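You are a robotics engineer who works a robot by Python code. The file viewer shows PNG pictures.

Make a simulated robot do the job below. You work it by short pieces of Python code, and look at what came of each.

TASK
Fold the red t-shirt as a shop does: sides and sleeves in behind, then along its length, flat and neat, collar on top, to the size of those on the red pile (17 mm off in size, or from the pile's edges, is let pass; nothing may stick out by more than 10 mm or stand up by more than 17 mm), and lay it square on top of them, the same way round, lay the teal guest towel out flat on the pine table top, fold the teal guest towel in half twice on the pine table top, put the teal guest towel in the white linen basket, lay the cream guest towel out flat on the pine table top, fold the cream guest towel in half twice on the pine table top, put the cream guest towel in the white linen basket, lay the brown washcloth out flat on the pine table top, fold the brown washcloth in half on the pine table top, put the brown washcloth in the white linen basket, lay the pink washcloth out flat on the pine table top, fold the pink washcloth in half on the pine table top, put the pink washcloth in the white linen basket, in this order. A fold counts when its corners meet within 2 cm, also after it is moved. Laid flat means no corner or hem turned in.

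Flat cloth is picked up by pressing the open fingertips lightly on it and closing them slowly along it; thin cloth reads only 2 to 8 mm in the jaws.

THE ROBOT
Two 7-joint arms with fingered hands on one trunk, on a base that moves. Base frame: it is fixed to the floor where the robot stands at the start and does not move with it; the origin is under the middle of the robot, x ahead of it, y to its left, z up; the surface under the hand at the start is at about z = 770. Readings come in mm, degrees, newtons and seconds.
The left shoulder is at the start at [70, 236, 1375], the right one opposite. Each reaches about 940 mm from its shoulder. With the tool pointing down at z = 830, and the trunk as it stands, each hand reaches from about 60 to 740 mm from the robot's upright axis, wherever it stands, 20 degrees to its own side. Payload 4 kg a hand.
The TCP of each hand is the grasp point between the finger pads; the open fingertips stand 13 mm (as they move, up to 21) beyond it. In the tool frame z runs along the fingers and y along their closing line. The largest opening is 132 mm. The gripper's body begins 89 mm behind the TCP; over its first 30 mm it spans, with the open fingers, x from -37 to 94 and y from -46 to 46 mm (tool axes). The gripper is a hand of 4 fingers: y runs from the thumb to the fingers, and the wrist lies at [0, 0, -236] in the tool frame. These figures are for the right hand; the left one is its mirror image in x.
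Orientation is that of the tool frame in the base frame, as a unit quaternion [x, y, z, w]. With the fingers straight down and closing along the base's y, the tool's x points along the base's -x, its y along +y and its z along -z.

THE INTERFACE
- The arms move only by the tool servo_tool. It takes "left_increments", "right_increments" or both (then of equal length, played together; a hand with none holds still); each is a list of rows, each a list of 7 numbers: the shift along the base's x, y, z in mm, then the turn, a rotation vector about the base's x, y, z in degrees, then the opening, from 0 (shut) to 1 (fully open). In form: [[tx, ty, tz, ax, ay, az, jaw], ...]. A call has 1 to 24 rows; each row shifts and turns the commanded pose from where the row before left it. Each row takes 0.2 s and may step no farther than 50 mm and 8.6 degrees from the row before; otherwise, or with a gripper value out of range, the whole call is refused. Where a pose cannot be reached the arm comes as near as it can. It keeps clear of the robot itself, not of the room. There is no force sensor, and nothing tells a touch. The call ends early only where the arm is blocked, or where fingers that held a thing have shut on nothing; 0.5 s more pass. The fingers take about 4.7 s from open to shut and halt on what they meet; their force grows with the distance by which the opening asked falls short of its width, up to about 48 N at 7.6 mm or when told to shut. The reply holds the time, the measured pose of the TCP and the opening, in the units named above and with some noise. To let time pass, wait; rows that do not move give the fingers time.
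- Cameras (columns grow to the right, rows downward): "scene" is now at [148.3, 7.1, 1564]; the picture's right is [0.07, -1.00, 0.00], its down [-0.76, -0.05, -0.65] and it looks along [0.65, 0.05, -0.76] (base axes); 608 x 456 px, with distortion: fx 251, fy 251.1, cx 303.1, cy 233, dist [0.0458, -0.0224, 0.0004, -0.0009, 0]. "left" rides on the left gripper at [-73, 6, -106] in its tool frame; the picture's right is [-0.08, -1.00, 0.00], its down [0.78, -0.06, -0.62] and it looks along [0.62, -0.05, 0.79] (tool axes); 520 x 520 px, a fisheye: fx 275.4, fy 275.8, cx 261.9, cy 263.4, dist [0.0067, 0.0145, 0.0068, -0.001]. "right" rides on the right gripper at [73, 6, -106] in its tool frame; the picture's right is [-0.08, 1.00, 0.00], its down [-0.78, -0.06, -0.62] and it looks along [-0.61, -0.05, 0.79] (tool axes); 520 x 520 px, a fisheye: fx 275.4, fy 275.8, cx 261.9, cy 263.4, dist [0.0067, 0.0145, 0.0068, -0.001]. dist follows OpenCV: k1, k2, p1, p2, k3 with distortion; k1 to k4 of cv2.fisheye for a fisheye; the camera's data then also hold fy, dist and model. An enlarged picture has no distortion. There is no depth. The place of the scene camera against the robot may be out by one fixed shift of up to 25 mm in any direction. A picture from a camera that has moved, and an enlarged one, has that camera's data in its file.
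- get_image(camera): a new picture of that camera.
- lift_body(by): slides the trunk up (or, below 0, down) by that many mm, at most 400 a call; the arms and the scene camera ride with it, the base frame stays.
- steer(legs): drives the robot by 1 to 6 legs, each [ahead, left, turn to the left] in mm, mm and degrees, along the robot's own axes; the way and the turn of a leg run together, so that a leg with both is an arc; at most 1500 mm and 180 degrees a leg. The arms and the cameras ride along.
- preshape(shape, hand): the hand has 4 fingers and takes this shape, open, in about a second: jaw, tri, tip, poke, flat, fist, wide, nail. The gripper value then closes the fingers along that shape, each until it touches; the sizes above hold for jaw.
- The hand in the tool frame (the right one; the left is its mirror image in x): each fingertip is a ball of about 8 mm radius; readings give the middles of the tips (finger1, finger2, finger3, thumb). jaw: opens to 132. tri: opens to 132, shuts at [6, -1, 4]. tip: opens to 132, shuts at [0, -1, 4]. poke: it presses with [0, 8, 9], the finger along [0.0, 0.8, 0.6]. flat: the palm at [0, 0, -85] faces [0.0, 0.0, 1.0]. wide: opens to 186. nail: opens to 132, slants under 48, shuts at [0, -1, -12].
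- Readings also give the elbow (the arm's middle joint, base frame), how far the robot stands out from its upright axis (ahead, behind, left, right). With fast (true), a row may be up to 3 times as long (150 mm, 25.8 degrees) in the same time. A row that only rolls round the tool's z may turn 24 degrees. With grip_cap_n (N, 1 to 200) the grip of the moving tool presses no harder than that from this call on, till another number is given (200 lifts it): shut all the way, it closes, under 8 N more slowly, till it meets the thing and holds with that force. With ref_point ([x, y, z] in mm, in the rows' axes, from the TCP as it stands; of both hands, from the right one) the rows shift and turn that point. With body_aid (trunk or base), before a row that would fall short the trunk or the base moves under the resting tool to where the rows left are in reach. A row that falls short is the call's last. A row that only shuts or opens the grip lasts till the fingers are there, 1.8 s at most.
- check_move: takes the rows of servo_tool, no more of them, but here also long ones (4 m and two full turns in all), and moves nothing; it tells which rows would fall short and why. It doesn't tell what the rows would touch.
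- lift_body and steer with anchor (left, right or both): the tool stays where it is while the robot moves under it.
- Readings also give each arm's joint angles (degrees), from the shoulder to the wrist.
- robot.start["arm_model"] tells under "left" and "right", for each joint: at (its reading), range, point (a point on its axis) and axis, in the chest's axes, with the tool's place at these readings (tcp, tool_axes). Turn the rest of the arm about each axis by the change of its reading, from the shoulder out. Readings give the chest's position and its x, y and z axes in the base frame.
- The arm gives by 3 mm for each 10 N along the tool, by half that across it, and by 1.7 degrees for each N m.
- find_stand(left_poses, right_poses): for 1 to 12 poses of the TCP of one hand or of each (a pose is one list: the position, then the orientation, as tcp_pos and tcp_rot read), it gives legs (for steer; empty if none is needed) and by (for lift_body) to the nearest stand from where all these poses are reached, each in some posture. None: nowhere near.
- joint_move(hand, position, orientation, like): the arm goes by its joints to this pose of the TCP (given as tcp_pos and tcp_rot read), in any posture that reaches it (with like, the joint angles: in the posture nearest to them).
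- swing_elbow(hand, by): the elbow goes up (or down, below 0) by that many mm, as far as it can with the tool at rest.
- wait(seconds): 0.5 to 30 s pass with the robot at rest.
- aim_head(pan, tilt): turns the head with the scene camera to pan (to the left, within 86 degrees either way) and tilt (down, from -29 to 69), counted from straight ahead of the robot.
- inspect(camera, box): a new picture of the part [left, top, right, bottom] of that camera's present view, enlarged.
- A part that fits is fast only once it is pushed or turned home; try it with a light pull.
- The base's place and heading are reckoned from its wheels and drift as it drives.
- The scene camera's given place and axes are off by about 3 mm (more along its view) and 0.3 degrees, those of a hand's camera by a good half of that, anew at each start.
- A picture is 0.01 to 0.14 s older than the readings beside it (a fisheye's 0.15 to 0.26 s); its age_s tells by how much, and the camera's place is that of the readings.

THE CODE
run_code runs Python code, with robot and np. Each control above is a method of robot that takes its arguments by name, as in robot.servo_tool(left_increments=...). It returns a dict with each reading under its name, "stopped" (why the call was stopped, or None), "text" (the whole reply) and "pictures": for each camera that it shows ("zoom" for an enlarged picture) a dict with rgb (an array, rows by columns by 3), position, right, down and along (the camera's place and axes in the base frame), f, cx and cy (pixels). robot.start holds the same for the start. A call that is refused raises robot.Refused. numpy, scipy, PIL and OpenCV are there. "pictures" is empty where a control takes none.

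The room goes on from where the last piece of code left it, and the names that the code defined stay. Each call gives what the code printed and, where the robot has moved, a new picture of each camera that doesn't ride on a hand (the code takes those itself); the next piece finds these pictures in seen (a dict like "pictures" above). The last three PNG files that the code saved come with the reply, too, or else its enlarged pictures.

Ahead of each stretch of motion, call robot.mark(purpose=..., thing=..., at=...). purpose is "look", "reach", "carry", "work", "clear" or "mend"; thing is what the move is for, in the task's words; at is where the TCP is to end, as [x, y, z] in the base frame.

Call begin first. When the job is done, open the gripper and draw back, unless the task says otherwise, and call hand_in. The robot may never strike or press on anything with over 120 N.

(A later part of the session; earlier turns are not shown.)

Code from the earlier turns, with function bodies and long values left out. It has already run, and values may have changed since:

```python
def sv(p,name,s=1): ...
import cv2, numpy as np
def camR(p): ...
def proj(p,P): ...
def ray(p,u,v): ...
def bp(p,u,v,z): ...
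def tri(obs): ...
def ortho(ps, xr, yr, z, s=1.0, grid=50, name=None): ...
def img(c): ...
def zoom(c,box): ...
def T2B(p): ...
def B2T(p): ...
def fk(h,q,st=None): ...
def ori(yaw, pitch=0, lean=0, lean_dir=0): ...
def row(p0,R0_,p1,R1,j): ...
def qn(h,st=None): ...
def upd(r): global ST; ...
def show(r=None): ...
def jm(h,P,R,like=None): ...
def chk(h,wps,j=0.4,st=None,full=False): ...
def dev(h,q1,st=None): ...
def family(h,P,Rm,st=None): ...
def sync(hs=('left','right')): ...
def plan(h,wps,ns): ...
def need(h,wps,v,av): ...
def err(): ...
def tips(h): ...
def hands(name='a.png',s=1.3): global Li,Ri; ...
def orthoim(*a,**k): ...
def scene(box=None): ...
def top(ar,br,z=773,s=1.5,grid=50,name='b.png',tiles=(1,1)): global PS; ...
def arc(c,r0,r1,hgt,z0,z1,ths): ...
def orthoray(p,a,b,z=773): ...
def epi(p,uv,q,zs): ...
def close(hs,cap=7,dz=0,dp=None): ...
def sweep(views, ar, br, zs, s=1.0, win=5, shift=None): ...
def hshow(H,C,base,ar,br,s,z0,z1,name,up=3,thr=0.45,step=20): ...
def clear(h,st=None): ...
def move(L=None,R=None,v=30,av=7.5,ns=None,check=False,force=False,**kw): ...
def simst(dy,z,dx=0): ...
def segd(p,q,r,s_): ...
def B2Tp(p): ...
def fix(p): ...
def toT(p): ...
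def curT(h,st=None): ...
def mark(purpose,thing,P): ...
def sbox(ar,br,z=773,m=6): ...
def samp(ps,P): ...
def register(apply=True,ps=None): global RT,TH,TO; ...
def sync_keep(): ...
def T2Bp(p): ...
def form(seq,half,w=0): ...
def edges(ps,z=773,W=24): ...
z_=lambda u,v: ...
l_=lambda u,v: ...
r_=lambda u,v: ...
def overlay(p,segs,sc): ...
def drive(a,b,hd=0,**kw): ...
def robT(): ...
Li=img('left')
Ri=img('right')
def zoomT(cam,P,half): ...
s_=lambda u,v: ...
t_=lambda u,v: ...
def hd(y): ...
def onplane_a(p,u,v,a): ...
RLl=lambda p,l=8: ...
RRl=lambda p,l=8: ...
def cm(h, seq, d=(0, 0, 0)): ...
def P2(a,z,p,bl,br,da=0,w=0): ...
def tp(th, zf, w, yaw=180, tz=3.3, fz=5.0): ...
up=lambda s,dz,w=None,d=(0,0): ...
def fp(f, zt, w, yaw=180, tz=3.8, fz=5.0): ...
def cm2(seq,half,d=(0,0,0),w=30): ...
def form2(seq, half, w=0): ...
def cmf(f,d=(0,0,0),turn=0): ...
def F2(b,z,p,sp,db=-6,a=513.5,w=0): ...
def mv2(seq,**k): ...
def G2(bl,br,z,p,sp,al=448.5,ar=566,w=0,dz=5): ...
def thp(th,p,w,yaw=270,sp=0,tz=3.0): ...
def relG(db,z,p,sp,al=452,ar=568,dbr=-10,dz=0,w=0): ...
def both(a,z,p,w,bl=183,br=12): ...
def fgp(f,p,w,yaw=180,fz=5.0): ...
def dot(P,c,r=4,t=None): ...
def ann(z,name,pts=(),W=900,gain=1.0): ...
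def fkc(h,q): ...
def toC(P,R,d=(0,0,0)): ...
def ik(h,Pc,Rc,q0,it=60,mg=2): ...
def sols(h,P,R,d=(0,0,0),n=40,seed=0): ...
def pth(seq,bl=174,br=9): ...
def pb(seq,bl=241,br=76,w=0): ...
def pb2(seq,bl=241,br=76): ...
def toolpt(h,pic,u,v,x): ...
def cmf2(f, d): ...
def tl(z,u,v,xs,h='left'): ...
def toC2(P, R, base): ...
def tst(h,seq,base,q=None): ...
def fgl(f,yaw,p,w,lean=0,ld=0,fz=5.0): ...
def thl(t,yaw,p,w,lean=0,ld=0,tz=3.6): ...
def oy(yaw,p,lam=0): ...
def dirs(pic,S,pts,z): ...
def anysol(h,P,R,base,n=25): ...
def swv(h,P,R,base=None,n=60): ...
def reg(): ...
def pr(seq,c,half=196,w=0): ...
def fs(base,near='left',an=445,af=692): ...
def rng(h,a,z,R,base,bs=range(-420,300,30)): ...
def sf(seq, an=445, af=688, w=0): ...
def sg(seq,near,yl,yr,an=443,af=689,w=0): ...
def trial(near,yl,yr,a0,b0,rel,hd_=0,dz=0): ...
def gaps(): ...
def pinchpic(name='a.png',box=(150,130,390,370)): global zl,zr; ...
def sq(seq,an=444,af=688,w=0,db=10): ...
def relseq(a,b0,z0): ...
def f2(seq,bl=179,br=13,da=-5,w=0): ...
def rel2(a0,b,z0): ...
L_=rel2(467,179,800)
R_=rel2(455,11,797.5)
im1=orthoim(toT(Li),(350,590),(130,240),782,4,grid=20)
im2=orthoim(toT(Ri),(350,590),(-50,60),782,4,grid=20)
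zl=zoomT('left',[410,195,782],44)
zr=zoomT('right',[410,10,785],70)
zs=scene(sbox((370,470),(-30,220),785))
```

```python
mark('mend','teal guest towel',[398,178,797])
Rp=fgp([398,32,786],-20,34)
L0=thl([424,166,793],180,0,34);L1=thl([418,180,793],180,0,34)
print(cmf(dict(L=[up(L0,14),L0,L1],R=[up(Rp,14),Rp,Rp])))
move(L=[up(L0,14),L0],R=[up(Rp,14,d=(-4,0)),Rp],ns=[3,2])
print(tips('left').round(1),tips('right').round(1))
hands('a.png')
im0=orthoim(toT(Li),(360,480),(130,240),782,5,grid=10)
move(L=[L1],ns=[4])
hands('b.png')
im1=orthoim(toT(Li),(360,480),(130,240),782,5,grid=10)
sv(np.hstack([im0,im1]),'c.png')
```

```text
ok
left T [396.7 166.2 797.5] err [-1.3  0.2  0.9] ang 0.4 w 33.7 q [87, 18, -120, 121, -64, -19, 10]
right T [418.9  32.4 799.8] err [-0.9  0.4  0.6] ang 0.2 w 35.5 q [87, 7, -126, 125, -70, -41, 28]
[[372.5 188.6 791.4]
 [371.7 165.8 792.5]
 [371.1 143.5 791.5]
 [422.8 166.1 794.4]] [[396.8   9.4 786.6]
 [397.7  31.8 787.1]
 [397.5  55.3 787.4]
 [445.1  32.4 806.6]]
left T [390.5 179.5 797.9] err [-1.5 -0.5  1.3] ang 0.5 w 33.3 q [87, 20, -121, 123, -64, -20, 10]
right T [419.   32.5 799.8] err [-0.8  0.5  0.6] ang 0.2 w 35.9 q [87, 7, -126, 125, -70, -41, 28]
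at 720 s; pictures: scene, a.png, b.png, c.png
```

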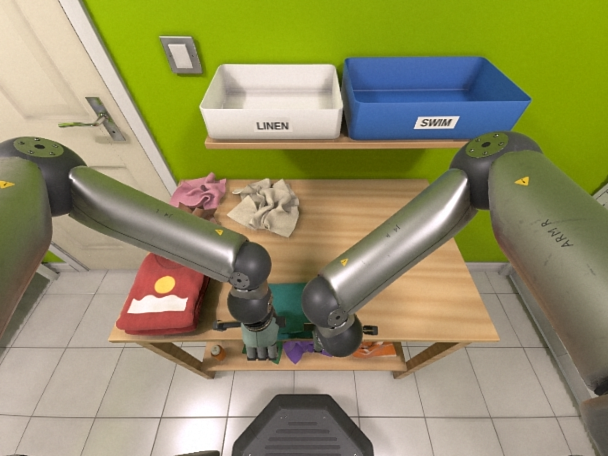

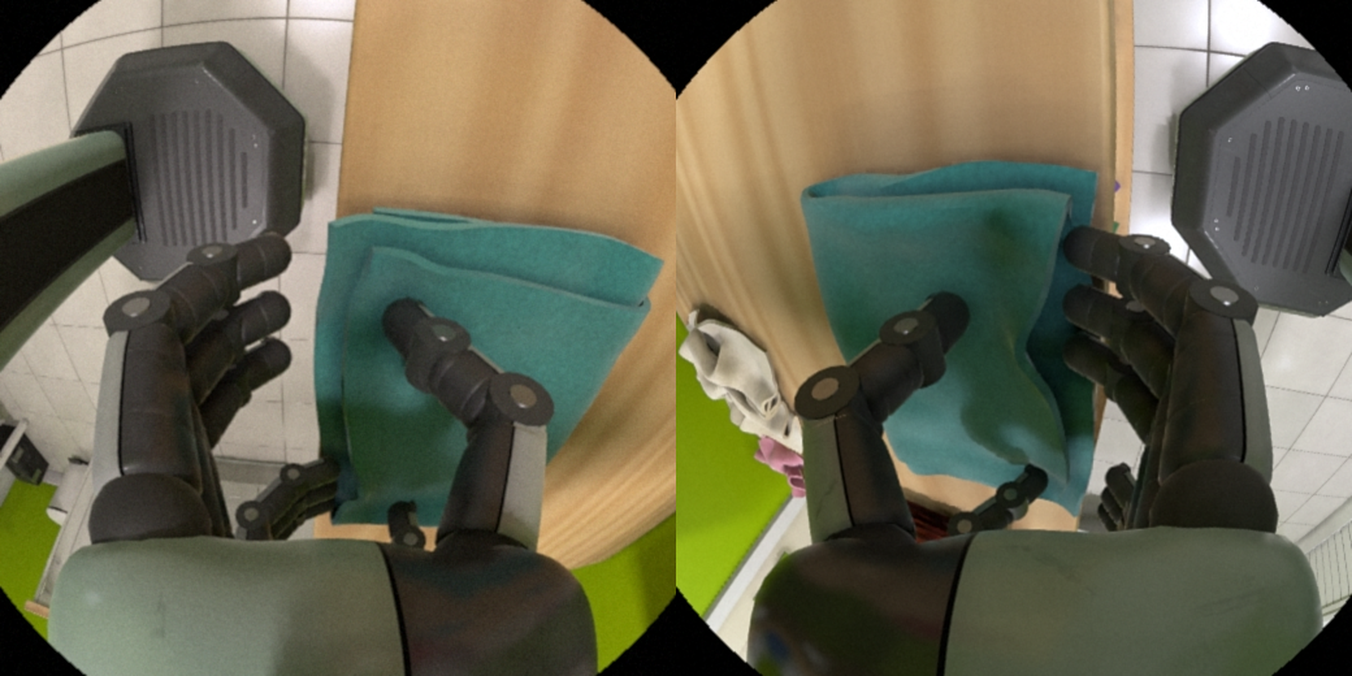

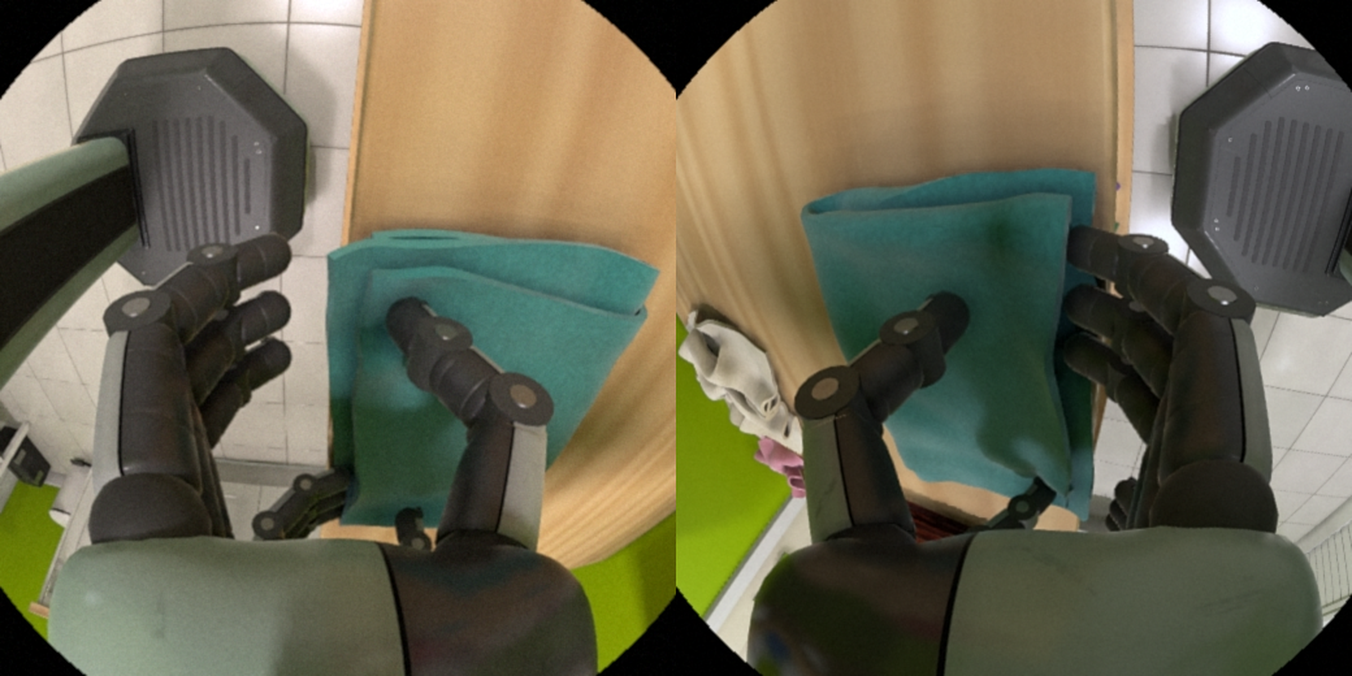

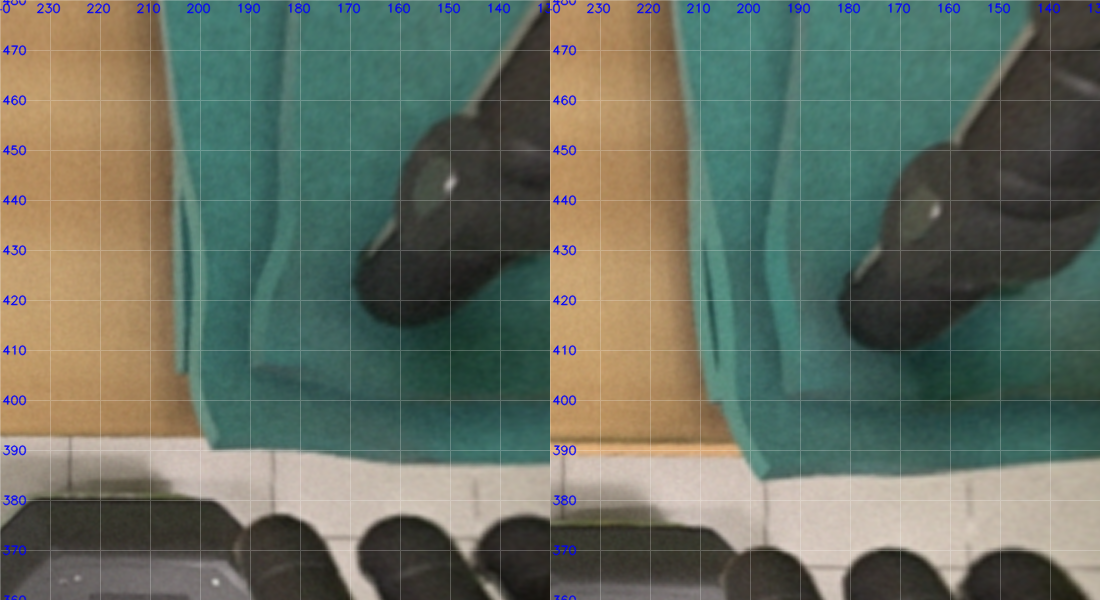

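```python
move(L=[up(L1,10),up(L1,42,d=(8,8))],R=[up(Rp,10),(np.array([400,14,835]),ori(180,0),34)],ns=[2,3])
hands('a.png')
zl=zoomT('left',[410,198,782],44);ann(zl,'b.png',W=900,gain=1.6)
im1=orthoim(toT(Li),(360,570),(140,240),782,5,grid=10);im2=orthoim(toT(Ri),(360,570),(-40,60),782,5,grid=10)
sv(np.hstack([im1,im2]),'c.png')
```

```text
left T [398.3 188.4 839.1] err [-1.7  0.4  0.5] ang 0.3 w 34.0 q [92, 23, -118, 128, -67, -15, 11]
right T [398.9  14.5 835.9] err [-1.1  0.5  0.9] ang 0.3 w 35.5 q [92, 20, -118, 126, -66, -15, 13]
at 721 s; pictures: scene, a.png, b.png, c.png
```

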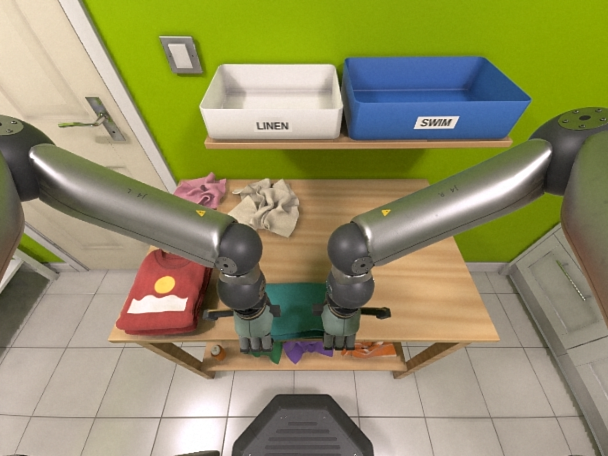

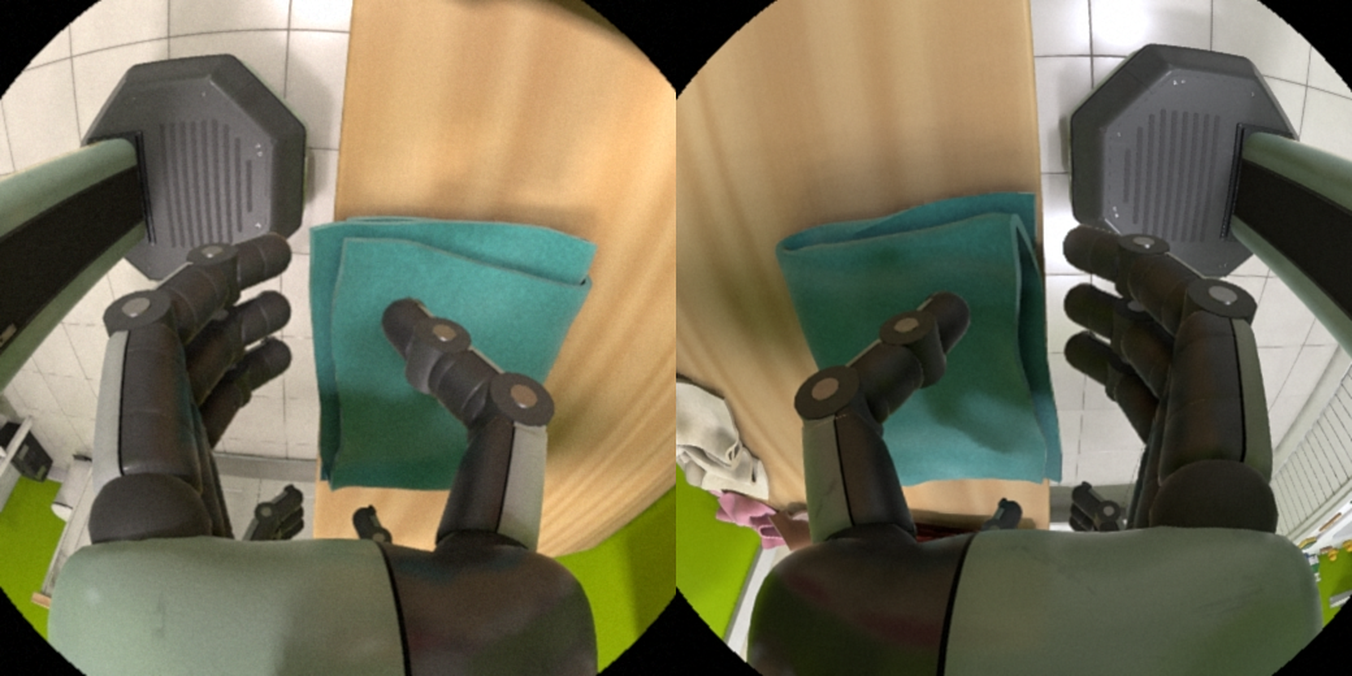

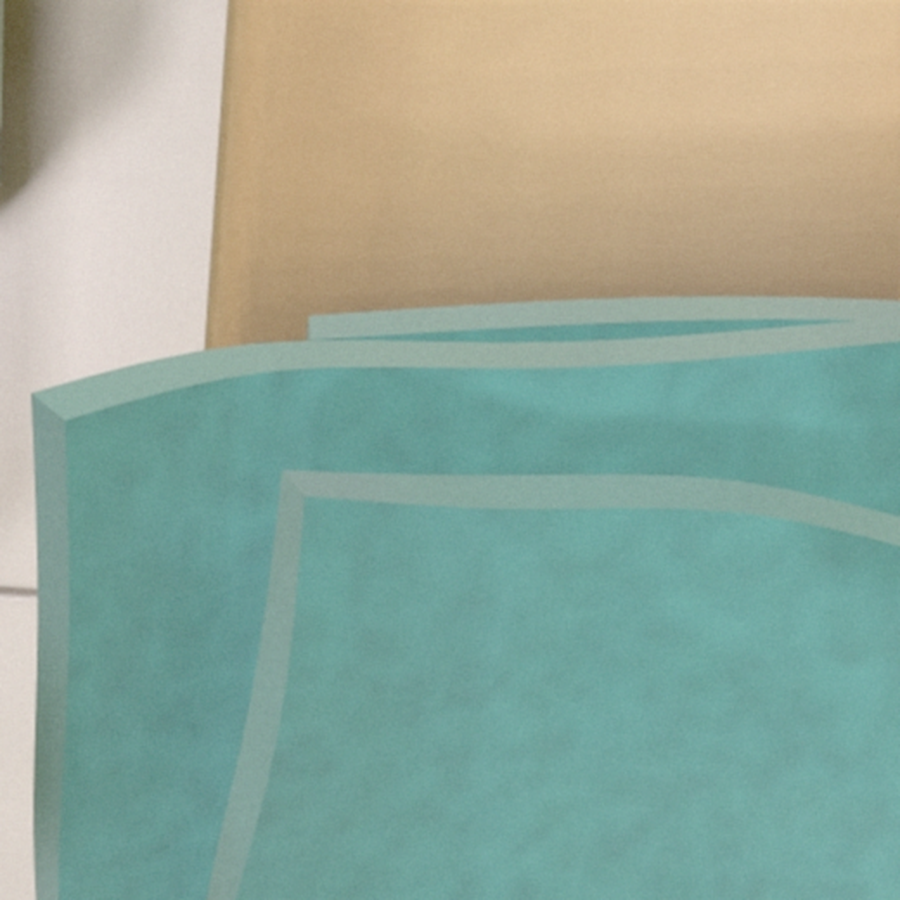

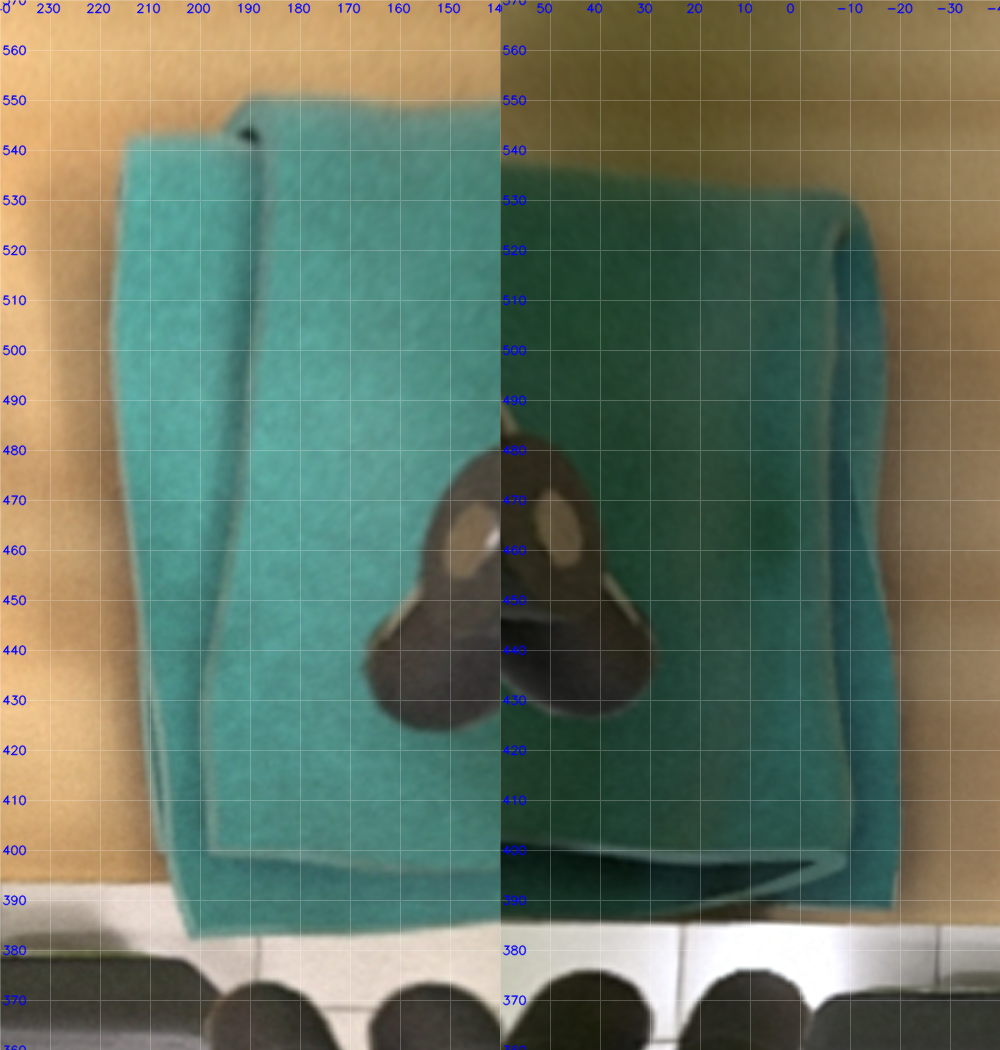

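```python
mark('mend','teal guest towel',[420,178,805])
D0=thl([436,176,793],180,-8,34);D1=thl([428,176,793],180,-8,34)
S0=fgp([366,178,775],-45,30);S1=fgp([375,178,764],-50,30)
f=dict(L=[up(D0,10),D0,D1,up(D1,14),fgp([364,178,790],-28,32),S0,S1],R=None)
print(cmf(dict(L=f['L'])))
move(L=[up(D0,10),D0,D1,up(D1,14)],ns=[2,2,2,1])
move(L=[fgp([360,178,790],-28,32),fgp([360,178,772],-45,30),fgp([368,178,762],-50,30)],R=[fgp([362,14,820],-20,32),fgp([358,20,795],-38,30),fgp([358,25,788],-45,30)])
hands('a.png')
im1=orthoim(toT(Li),(350,480),(120,240),781,5,grid=10);im2=orthoim(toT(Ri),(350,480),(-40,100),781,5,grid=10)
sv(np.hstack([im1,im2]),'c.png');print(tips('left').round(1))
```

```text
left  row 6, 7 (row 6: the arm would meet the robot's body; short by 10.0 mm and 15.0
left T [400.  175.6 807.5] err [-1.7 -0.4  0.6] ang 0.3 w 33.7 q [88, 17, -122, 127, -66, -28, 17]
right T [399.   14.5 835.5] err [-1.   0.5  0.5] ang 0.3 w 35.5 q [92, 20, -118, 126, -66, -14, 13]
Traceback (most recent call last):
  File "code293", line 7, in <module>
    move(L=[fgp([360,178,790],-28,32),fgp([360,178,772],-45,30),fgp([368,178,762],-50,30)],R=[fgp([362,14,820],-20,32),fgp([358,20,795],-38,30),fgp([358,25,788],-45,30)])
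    ~~~~^^^^^^^^^^^^^^^^^^^^^^^^^^^^^^^^^^^^^^^^^^^^^^^^^^^^^^^^^^^^^^^^^^^^^^^^^^^^^^^^^^^^^^^^^^^^^^^^^^^^^^^^^^^^^^^^^^^^^^^^^^^^^^^^^^^^^^^^^^^^^^^^^^^^^^^^^^^^^^^^^^
  File "code63", line 17, in move
    if not ok and not force: raise RuntimeError(t)
                             ^^^^^^^^^^^^^^^^^^^^^
RuntimeError: left hand would fall short: row 2, 3 (row 2: the arm would meet the other arm; short by 13.0 mm and 14.0 degrees; another posture of the arm reaches the last pose; with body_aid the robot looks for a place from which the rows are in reach)
right hand would fall short: row 2, 3 (row 2: the arm would meet the other arm; short by 20.0 mm and 15.0 degrees; another posture of the arm reaches the last pose; with body_aid the robot looks for a place from which the rows are in reach)
at 723 s; pictures: scene
```

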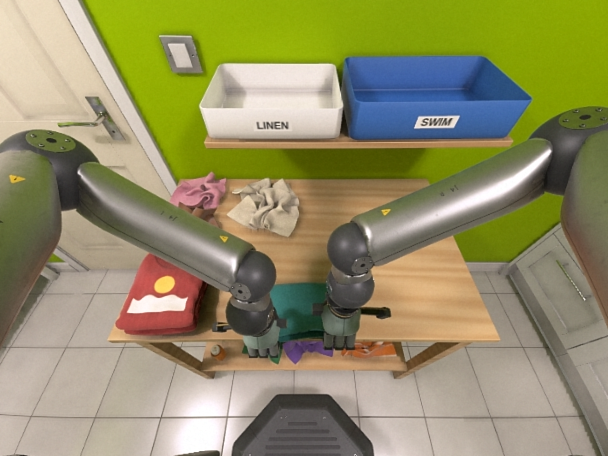

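```python
def scf(bl=178,br=30,p=-45):
    g=lambda b:[fgp([360,b,790],-28,32),fgp([362,b,772],p,30),fgp([374,b,762],p,30),fgp([388,b,786],p,30),fgp([406,b,791],p,30),(np.array([450,b,850]),ori(180,-35),0),(np.array([545,b,880]),ori(180,-20),0),(np.array([630,b,845]),ori(180,-10),0),(np.array([668,b,797]),ori(180,-5),0)]
    return dict(L=g(bl),R=g(br))
for p in(-40,-48):
  for da,dz in[(-40,0),(-60,0),(-80,0),(-40,50),(-60,50),(-60,-30),(-90,-40)]:
    print(p,da,dz,cmf(scf(p=p),d=(da,0,dz))[:200])
hands('a.png')
im1=orthoim(toT(Li),(350,480),(120,240),781,5,grid=10);im2=orthoim(toT(Ri),(350,480),(-40,100),781,5,grid=10)
sv(np.hstack([im1,im2]),'c.png')
```

```text
-40 -40 0 left  row 2, 3, 4, 5 (row 2: joint 3, 5 at its end (1 is at the shoulder); short by 5 | right row 1, 2, 3, 4 (row 1: the arm would meet the other arm; short by 14.0 mm and 1
-40 -60 0 left  row 1 (row 1: the arm would meet the other arm; short by 5.0 mm and 3.0 degrees | right row 1 (row 1: the arm would meet the other arm; short by 7.0 mm and 4.0 degrees
-40 -80 0 ok
-40 -40 50 left  row 2, 3, 4 (row 2: joint 3, 5 at its end (1 is at the shoulder); short by 4.0  | right row 1, 2, 3, 4 (row 1: the arm would meet the other arm; short by 21.0 mm and 7
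-40 -60 50 left  row 2 (row 2: the arm would meet the other arm; short by 12.0 mm and 9.0 degree | right row 1, 2 (row 1: the arm would meet the other arm; short by 7.0 mm and 2.0 degr
-40 -60 -30 left  row 1 (row 1: the arm would meet the other arm; short by 17.0 mm and 7.0 degree | right row 1 (row 1: the arm would meet the other arm; short by 6.0 mm and 4.0 degrees
-40 -90 -40 left  row 1, 2 (row 1: the arm would meet the other arm; short by 12.0 mm and 3.0 deg | right row 1, 2 (row 1: the arm would meet the other arm; short by 9.0 mm and 3.0 degr
-48 -40 0 left  row 2, 3, 4, 5 (row 2: joint 3, 5 at its end (1 is at the shoulder); short by 8 | right row 1, 2, 3, 4, 5 (row 1: the arm would meet the other arm; short by 14.0 mm an
-48 -60 0 left  row 1, 2, 3, 4, 5 (row 1: the arm would meet the other arm; short by 5.0 mm and | right row 1, 2, 3, 4, 5 (row 1: the arm would meet the other arm; short by 7.0 mm and
-48 -80 0 left  row 2, 3, 4, 5 (row 2: joint 3, 5 at its end (1 is at the shoulder); short by 6 | right row 2, 3, 4, 5 (row 2: joint 3, 5 at its end (1 is at the shoulder); short by 5
-48 -40 50 left  row 2, 3, 4, 5 (row 2: joint 3, 5 at its end (1 is at the shoulder); short by 8 | right row 1, 2, 3, 4, 5 (row 1: the arm would meet the other arm; short by 21.0 mm an
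-48 -60 50 left  row 2, 3, 4, 5 (row 2: the arm would meet the other arm; short by 12.0 mm and 1 | right row 1, 2, 3, 4, 5 (row 1: the arm would meet the other arm; short by 7.0 mm and
-48 -60 -30 left  row 1, 2, 3, 4, 5 (row 1: the arm would meet the other arm; short by 17.0 mm an | right row 1, 2, 3, 4, 5 (row 1: the arm would meet the other arm; short by 6.0 mm and
-48 -90 -40 left  row 1, 2, 3, 4 (row 1: the arm would meet the other arm; short by 12.0 mm and 3 | right row 1, 2, 3, 4 (row 1: the arm would meet the other arm; short by 9.0 mm and 3.
at 723 s; pictures: scene, a.png, c.png
```

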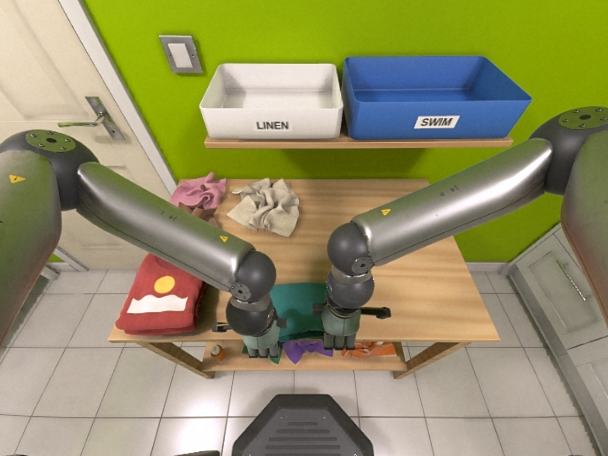

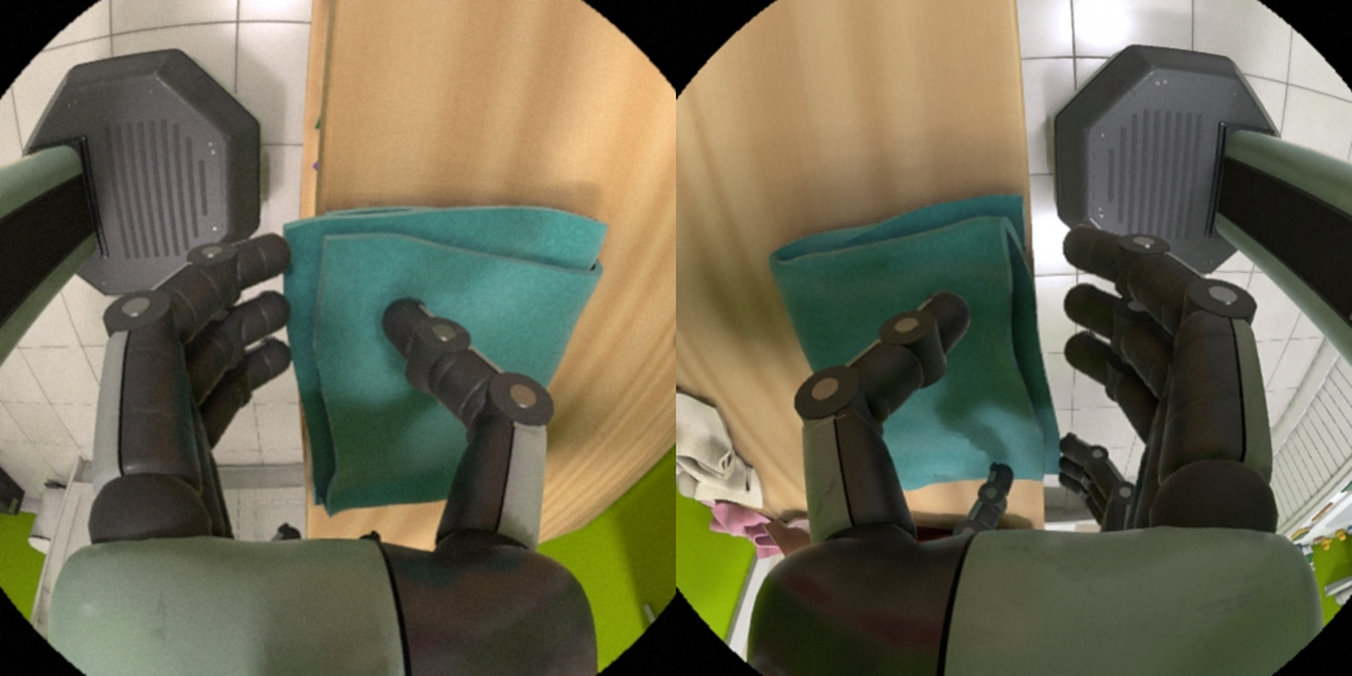

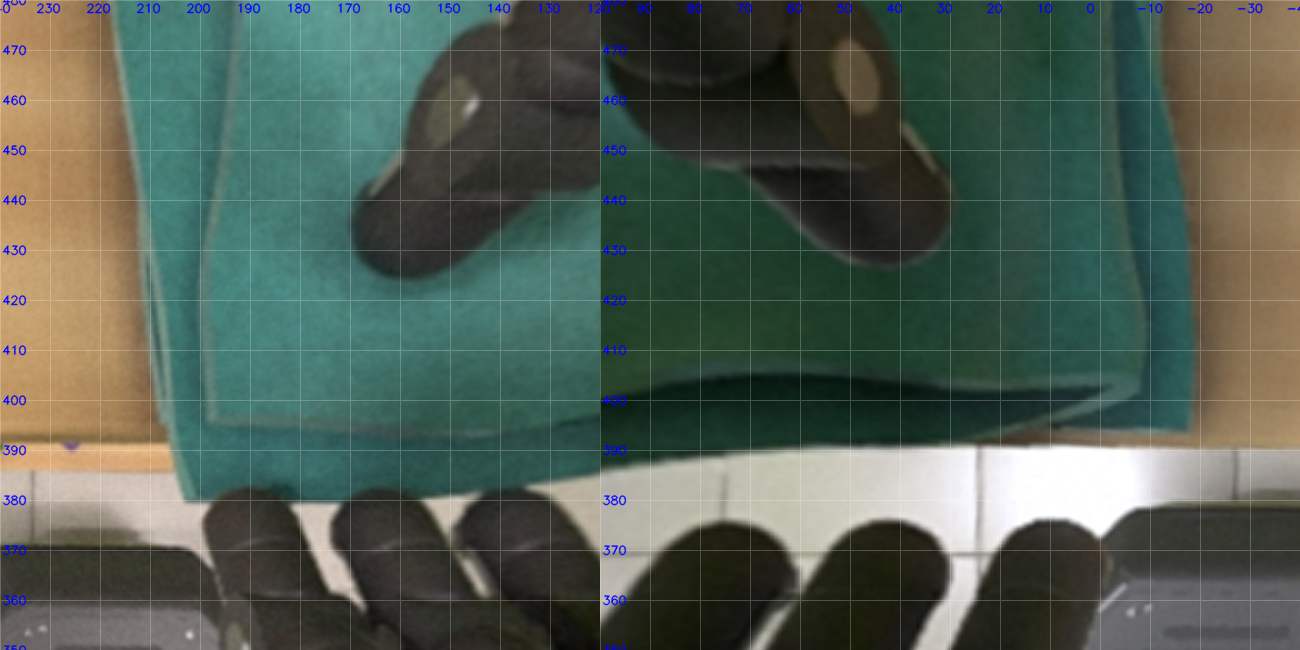

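```python
mark('work','teal guest towel',[385,95,797])
D0=thl([440,178,793.3],180,-4,34);D1=thl([416,178,793.3],180,-4,34)
E0=thl([440,22,790.5],180,-4,34);E1=thl([416,22,790.5],180,-4,34)
move(L=[up(D0,10),D0,D1,up(D1,12),up(D1,36,d=(-4,6))],R=[up(E0,12),E0,E1,up(E1,12),up(E1,36,d=(-4,-6))],ns=[3,2,7,1,2])
upd(robot.wait(seconds=0.5))
hands('a.png')
im1=orthoim(toT(Li),(340,560),(140,240),781,5,grid=10);im2=orthoim(toT(Ri),(340,560),(-40,60),781,5,grid=10)
sv(np.hstack([im1,im2]),'c.png')
zl=zoomT('left',[385,198,782],44);ann(zl,'b.png',W=900,gain=1.6)
```

```text
left T [385.  183.9 831.6] err [-0.8 -0.1  0.5] ang 0.3 w 33.7 q [91, 19, -120, 131, -68, -22, 18]
right T [385.9  16.1 828.8] err [0.1 0.1 0.5] ang 0.3 w 34.4 q [91, 17, -120, 129, -67, -22, 18]
at 727 s; pictures: scene, a.png, c.png, b.png
```

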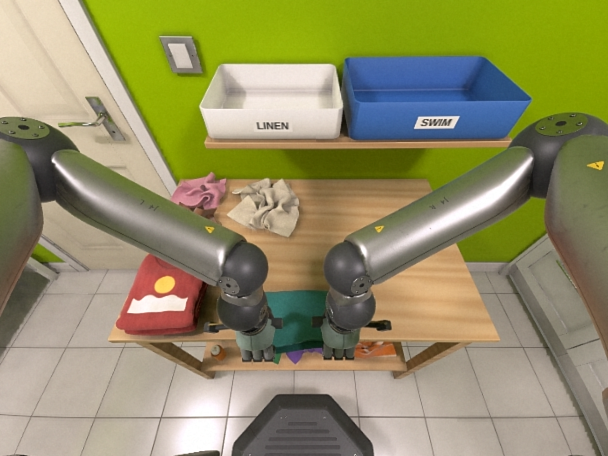

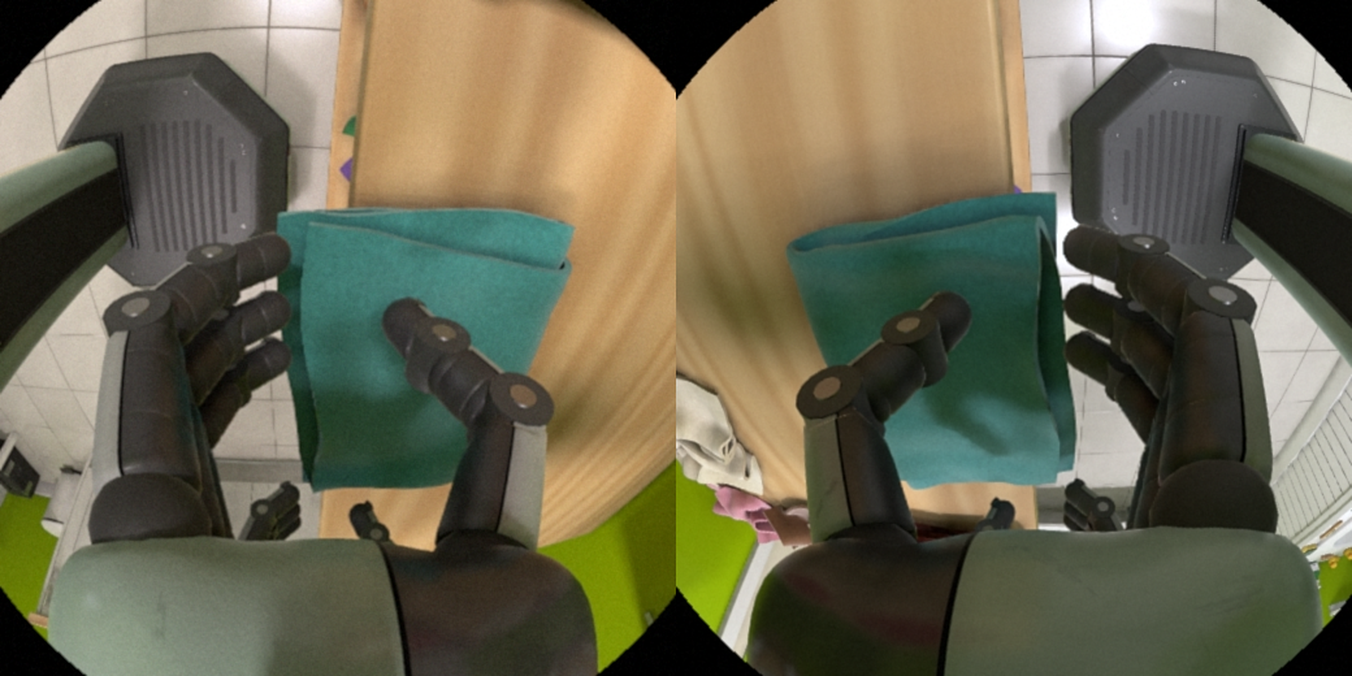

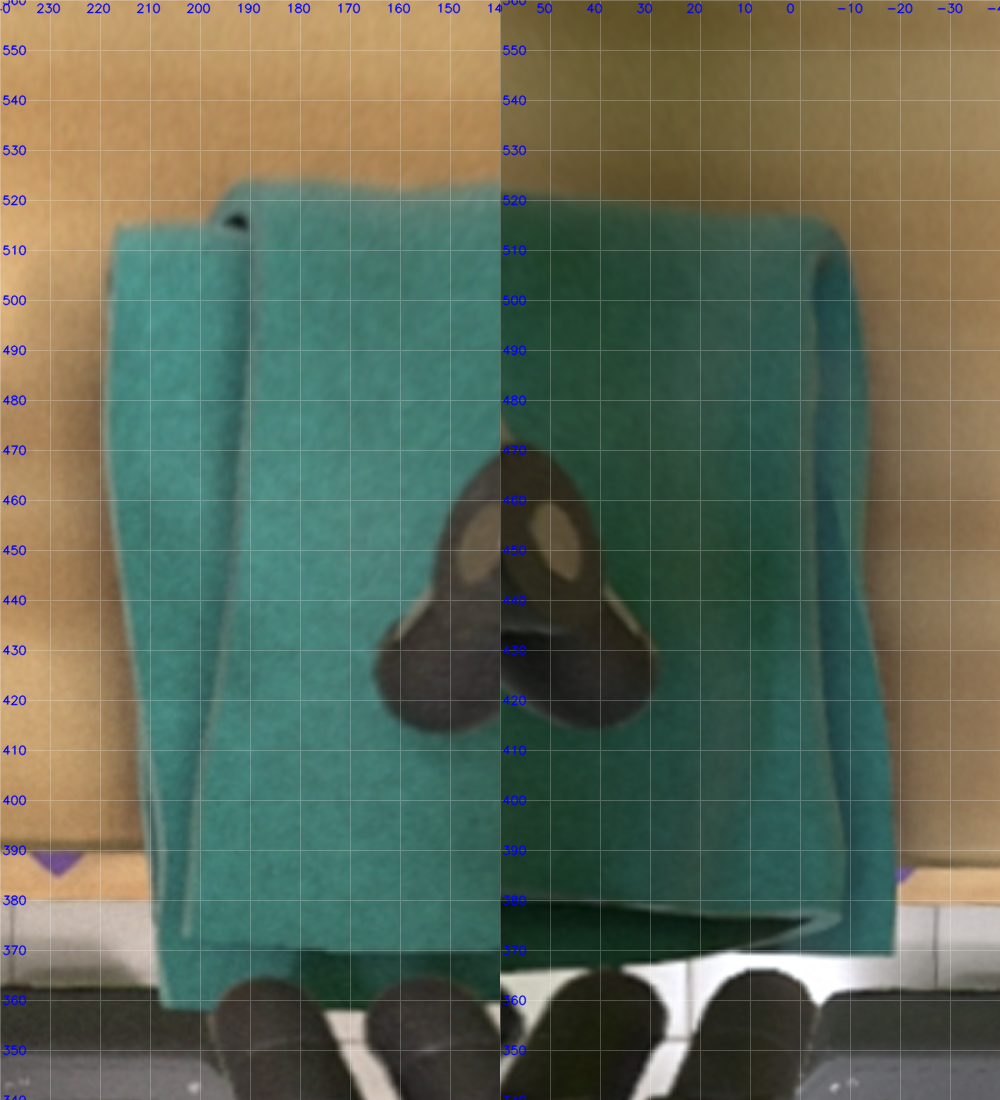

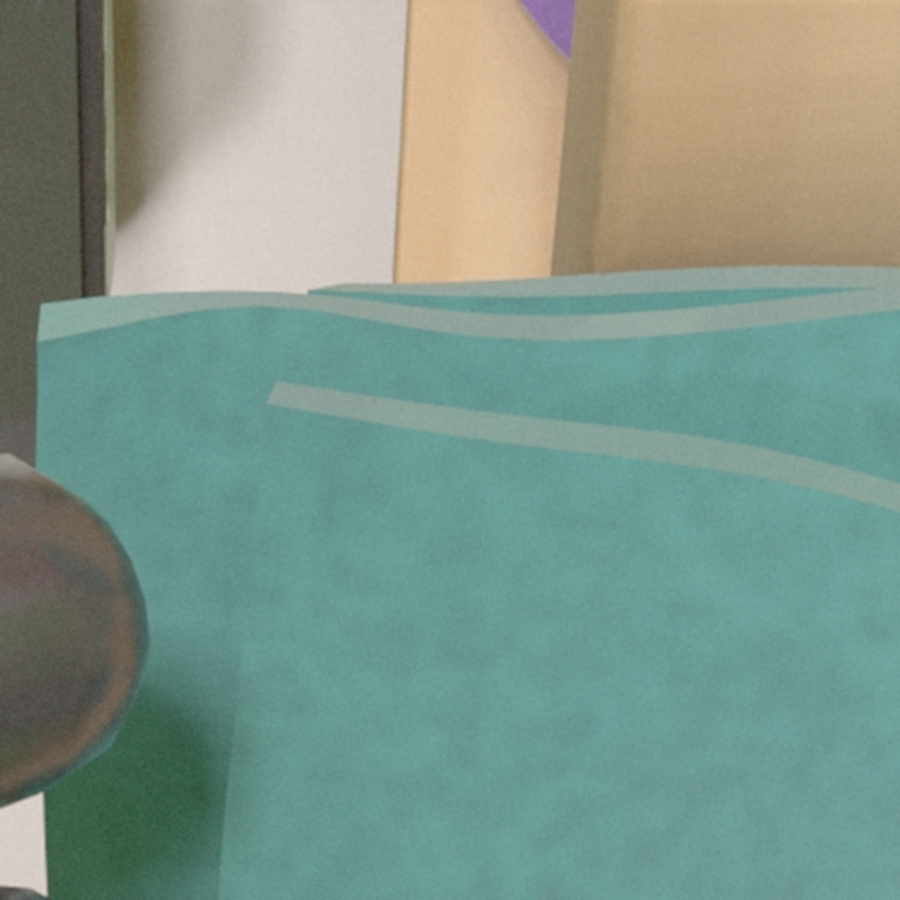

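```python
D0=thl([424,180,793.3],180,-4,34);D1=thl([413,180,793.3],180,-4,34)
E0=thl([424,20,790.5],180,-4,34);E1=thl([416,20,790.5],180,-4,34)
move(L=[up(D0,10),D0,D1,up(D1,12),up(D1,40,d=(-4,0))],R=[up(E0,12),E0,E1,up(E1,12),up(E1,40,d=(-4,0))],ns=[2,2,4,1,2])
upd(robot.wait(seconds=0.5))
hands('a.png')
im1=orthoim(toT(Li),(330,550),(140,240),781,5,grid=10);im2=orthoim(toT(Ri),(330,550),(-40,60),781,5,grid=10)
sv(np.hstack([im1,im2]),'c.png')
def scf(bl=182,br=12,p=-58):
    g=lambda b:[fgp([335,b,800],-30,36),fgp([335,b,760],p,36),fgp([378,b,752],p,36),fgp([378,b,768],p,20),(np.array([388,b,812]),ori(180,p+2),0)]
    return dict(L=g(bl),R=g(br))
for da,dz in[(-40,110),(-80,110),(-120,110),(-40,186),(-80,186),(-120,186),(-120,50)]:
    print(da,dz,cmf(scf(),d=(da,0,dz))[:230])
```

```text
left T [381.7 180.1 835.3] err [-1.2  0.1  0.2] ang 0.3 w 32.6 q [91, 18, -119, 131, -68, -22, 19]
right T [385.6  20.  833. ] err [-0.2 -0.   0.7] ang 0.2 w 34.0 q [91, 16, -120, 129, -67, -21, 19]
-40 110 left  row 2 (row 2: the arm would meet the other arm; short by 31.0 mm and 25.0 degre | right row 2 (row 2: the arm would meet the other arm; short by 31.0 mm and 25.0 degre
-80 110 ok
-120 110 left  row 3 (row 3: joint 3 at its end (1 is at the shoulder); short by 8.0 mm and 0. | right row 3 (row 3: joint 3 at its end (1 is at the shoulder); short by 8.0 mm and 0.
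-40 186 left  row 2, 3, 4 (row 2: joint 3 at its end (1 is at the shoulder); short by 19.0 mm | right row 2, 3, 4 (row 2: joint 3 at its end (1 is at the shoulder); short by 18.0 mm
-80 186 left  row 2 (row 2: joint 3 at its end (1 is at the shoulder); short by 20.0 mm and 1
-120 186 left  row 2 (row 2: joint 3 at its end (1 is at the shoulder); short by 16.0 mm and 1 | right row 2 (row 2: joint 3 at its end (1 is at the shoulder); short by 16.0 mm and 1
-120 50 left  row 3 (row 3: the arm would meet the other arm; short by 11.0 mm and 0.0 degree
at 731 s; pictures: scene, a.png, c.png
```

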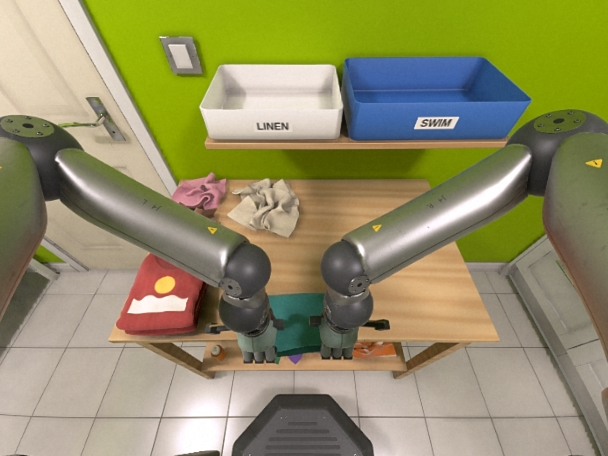

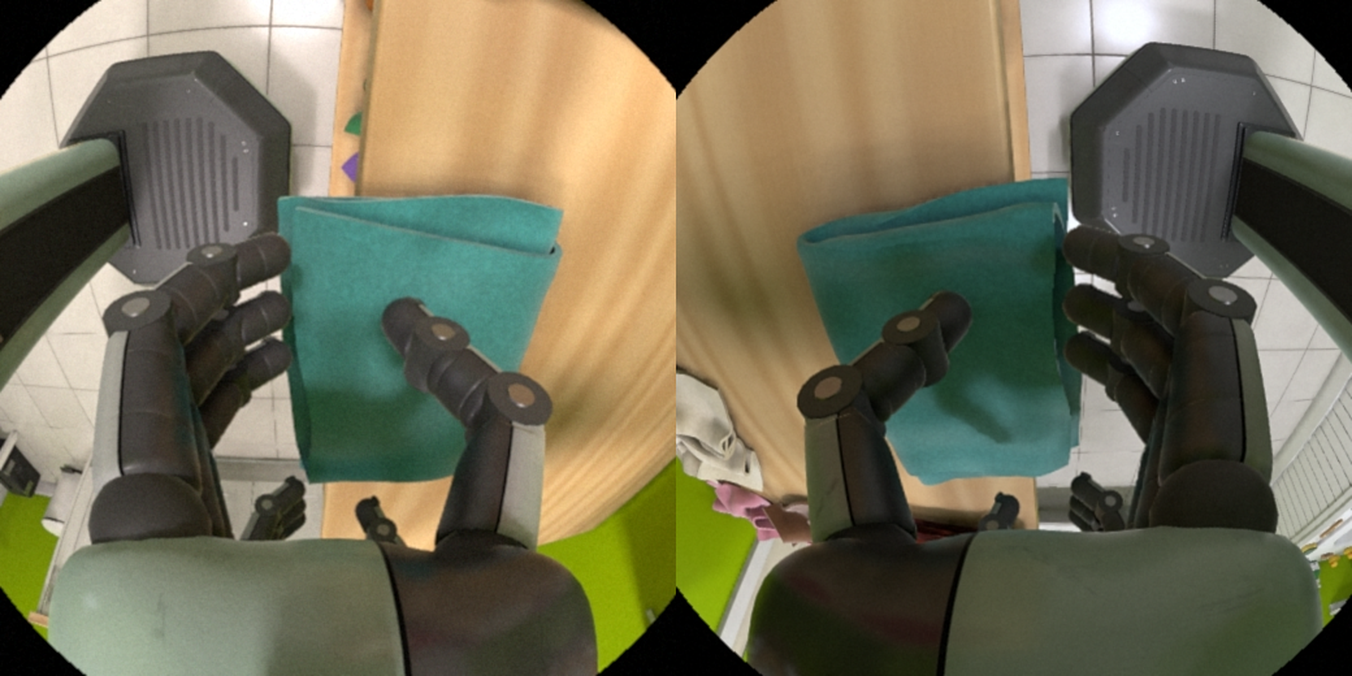

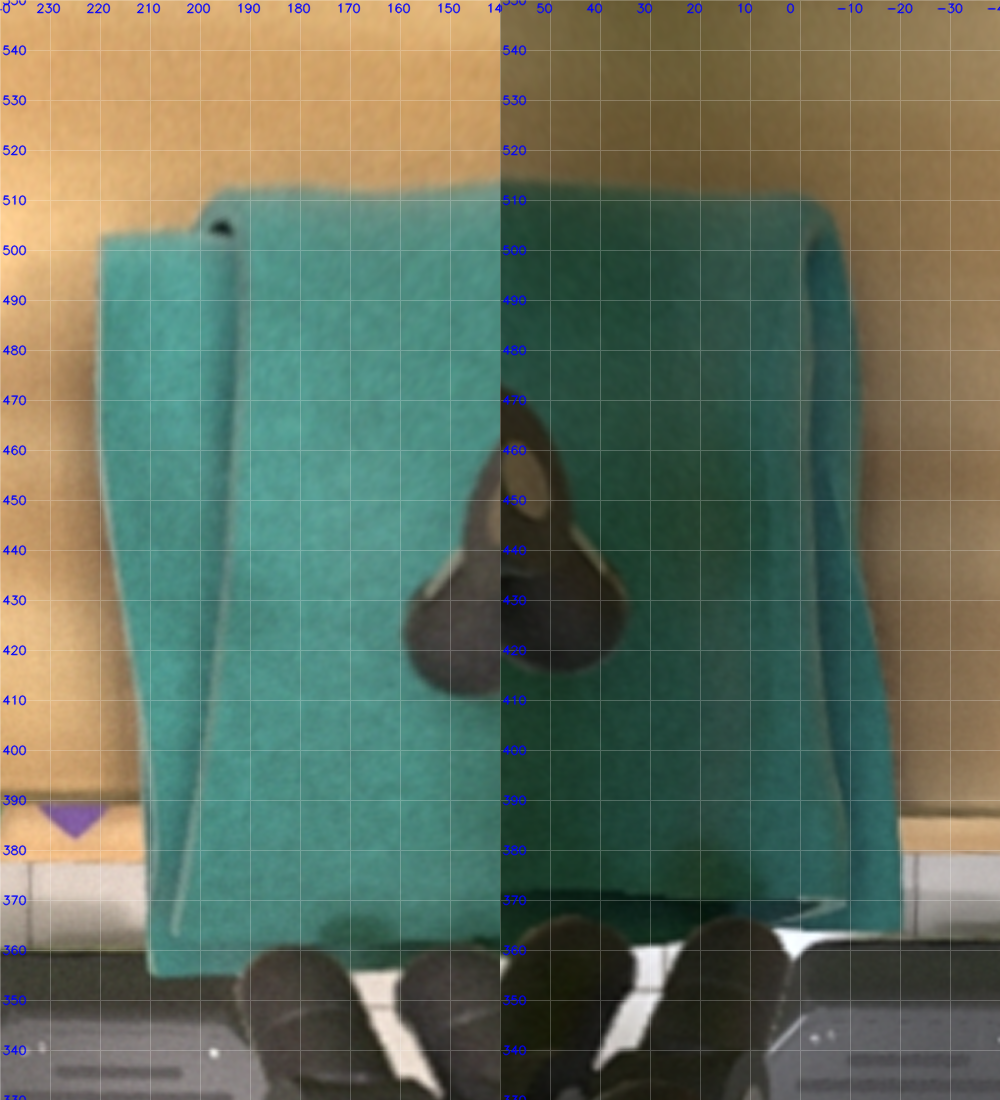

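```python
mark('reach','teal guest towel',[385,97,770])
drive(-19,96,0)
upd(robot.lift_body(by=108));sync_keep()
reg()
def g2(seq,bl=183,br=13): return dict(L=[fgp([a,bl,z],p,w) for a,z,p,w in seq],R=[fgp([a,br,z-1],p,w) for a,z,p,w in seq])
f=g2([(322,830,-32,38),(325,765,-54,38),(338,746,-58,38)])
print(cmf(f))
move(**f,v=40)
hands('a.png');zs=scene(sbox((340,530),(-40,240),775));ann(zs,'b.png',W=1100,gain=1.4);show()
```

```text
leg [-80.8   2.2  -0. ] stopped None now [-19.  100.3  -0.1]
edges {'R': 27, 'L': 1, 'F': 73} da,db,mrad,dw [ 1.5  0.4 -0.   1. ] mad 0.14
left  row 2, 3 (row 2: the arm would meet the other arm; short by 50.0 mm and 19.0 de | right row 1, 2, 3 (row 1: the arm would meet the other arm; short by 7.0 mm and 2.0 d
Traceback (most recent call last):
  File "code297", line 8, in <module>
    move(**f,v=40)
    ~~~~^^^^^^^^^^
  File "code63", line 17, in move
    if not ok and not force: raise RuntimeError(t)
                             ^^^^^^^^^^^^^^^^^^^^^
RuntimeError: left hand would fall short: row 2, 3 (row 2: the arm would meet the other arm; short by 50.0 mm and 19.0 degrees; another posture of the arm reaches the last pose; with body_aid the robot looks for a place from which the rows are in reach)
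right hand would fall short: row 1, 2, 3 (row 1: the arm would meet the other arm; short by 7.0 mm and 2.0 degrees; another posture of the arm reaches the last pose; with body_aid the robot looks for a place from which the rows are in reach)
at 734 s; pictures: scene, 2028_zoom.png, 2030_zoom.png, 2032_zoom.png
```

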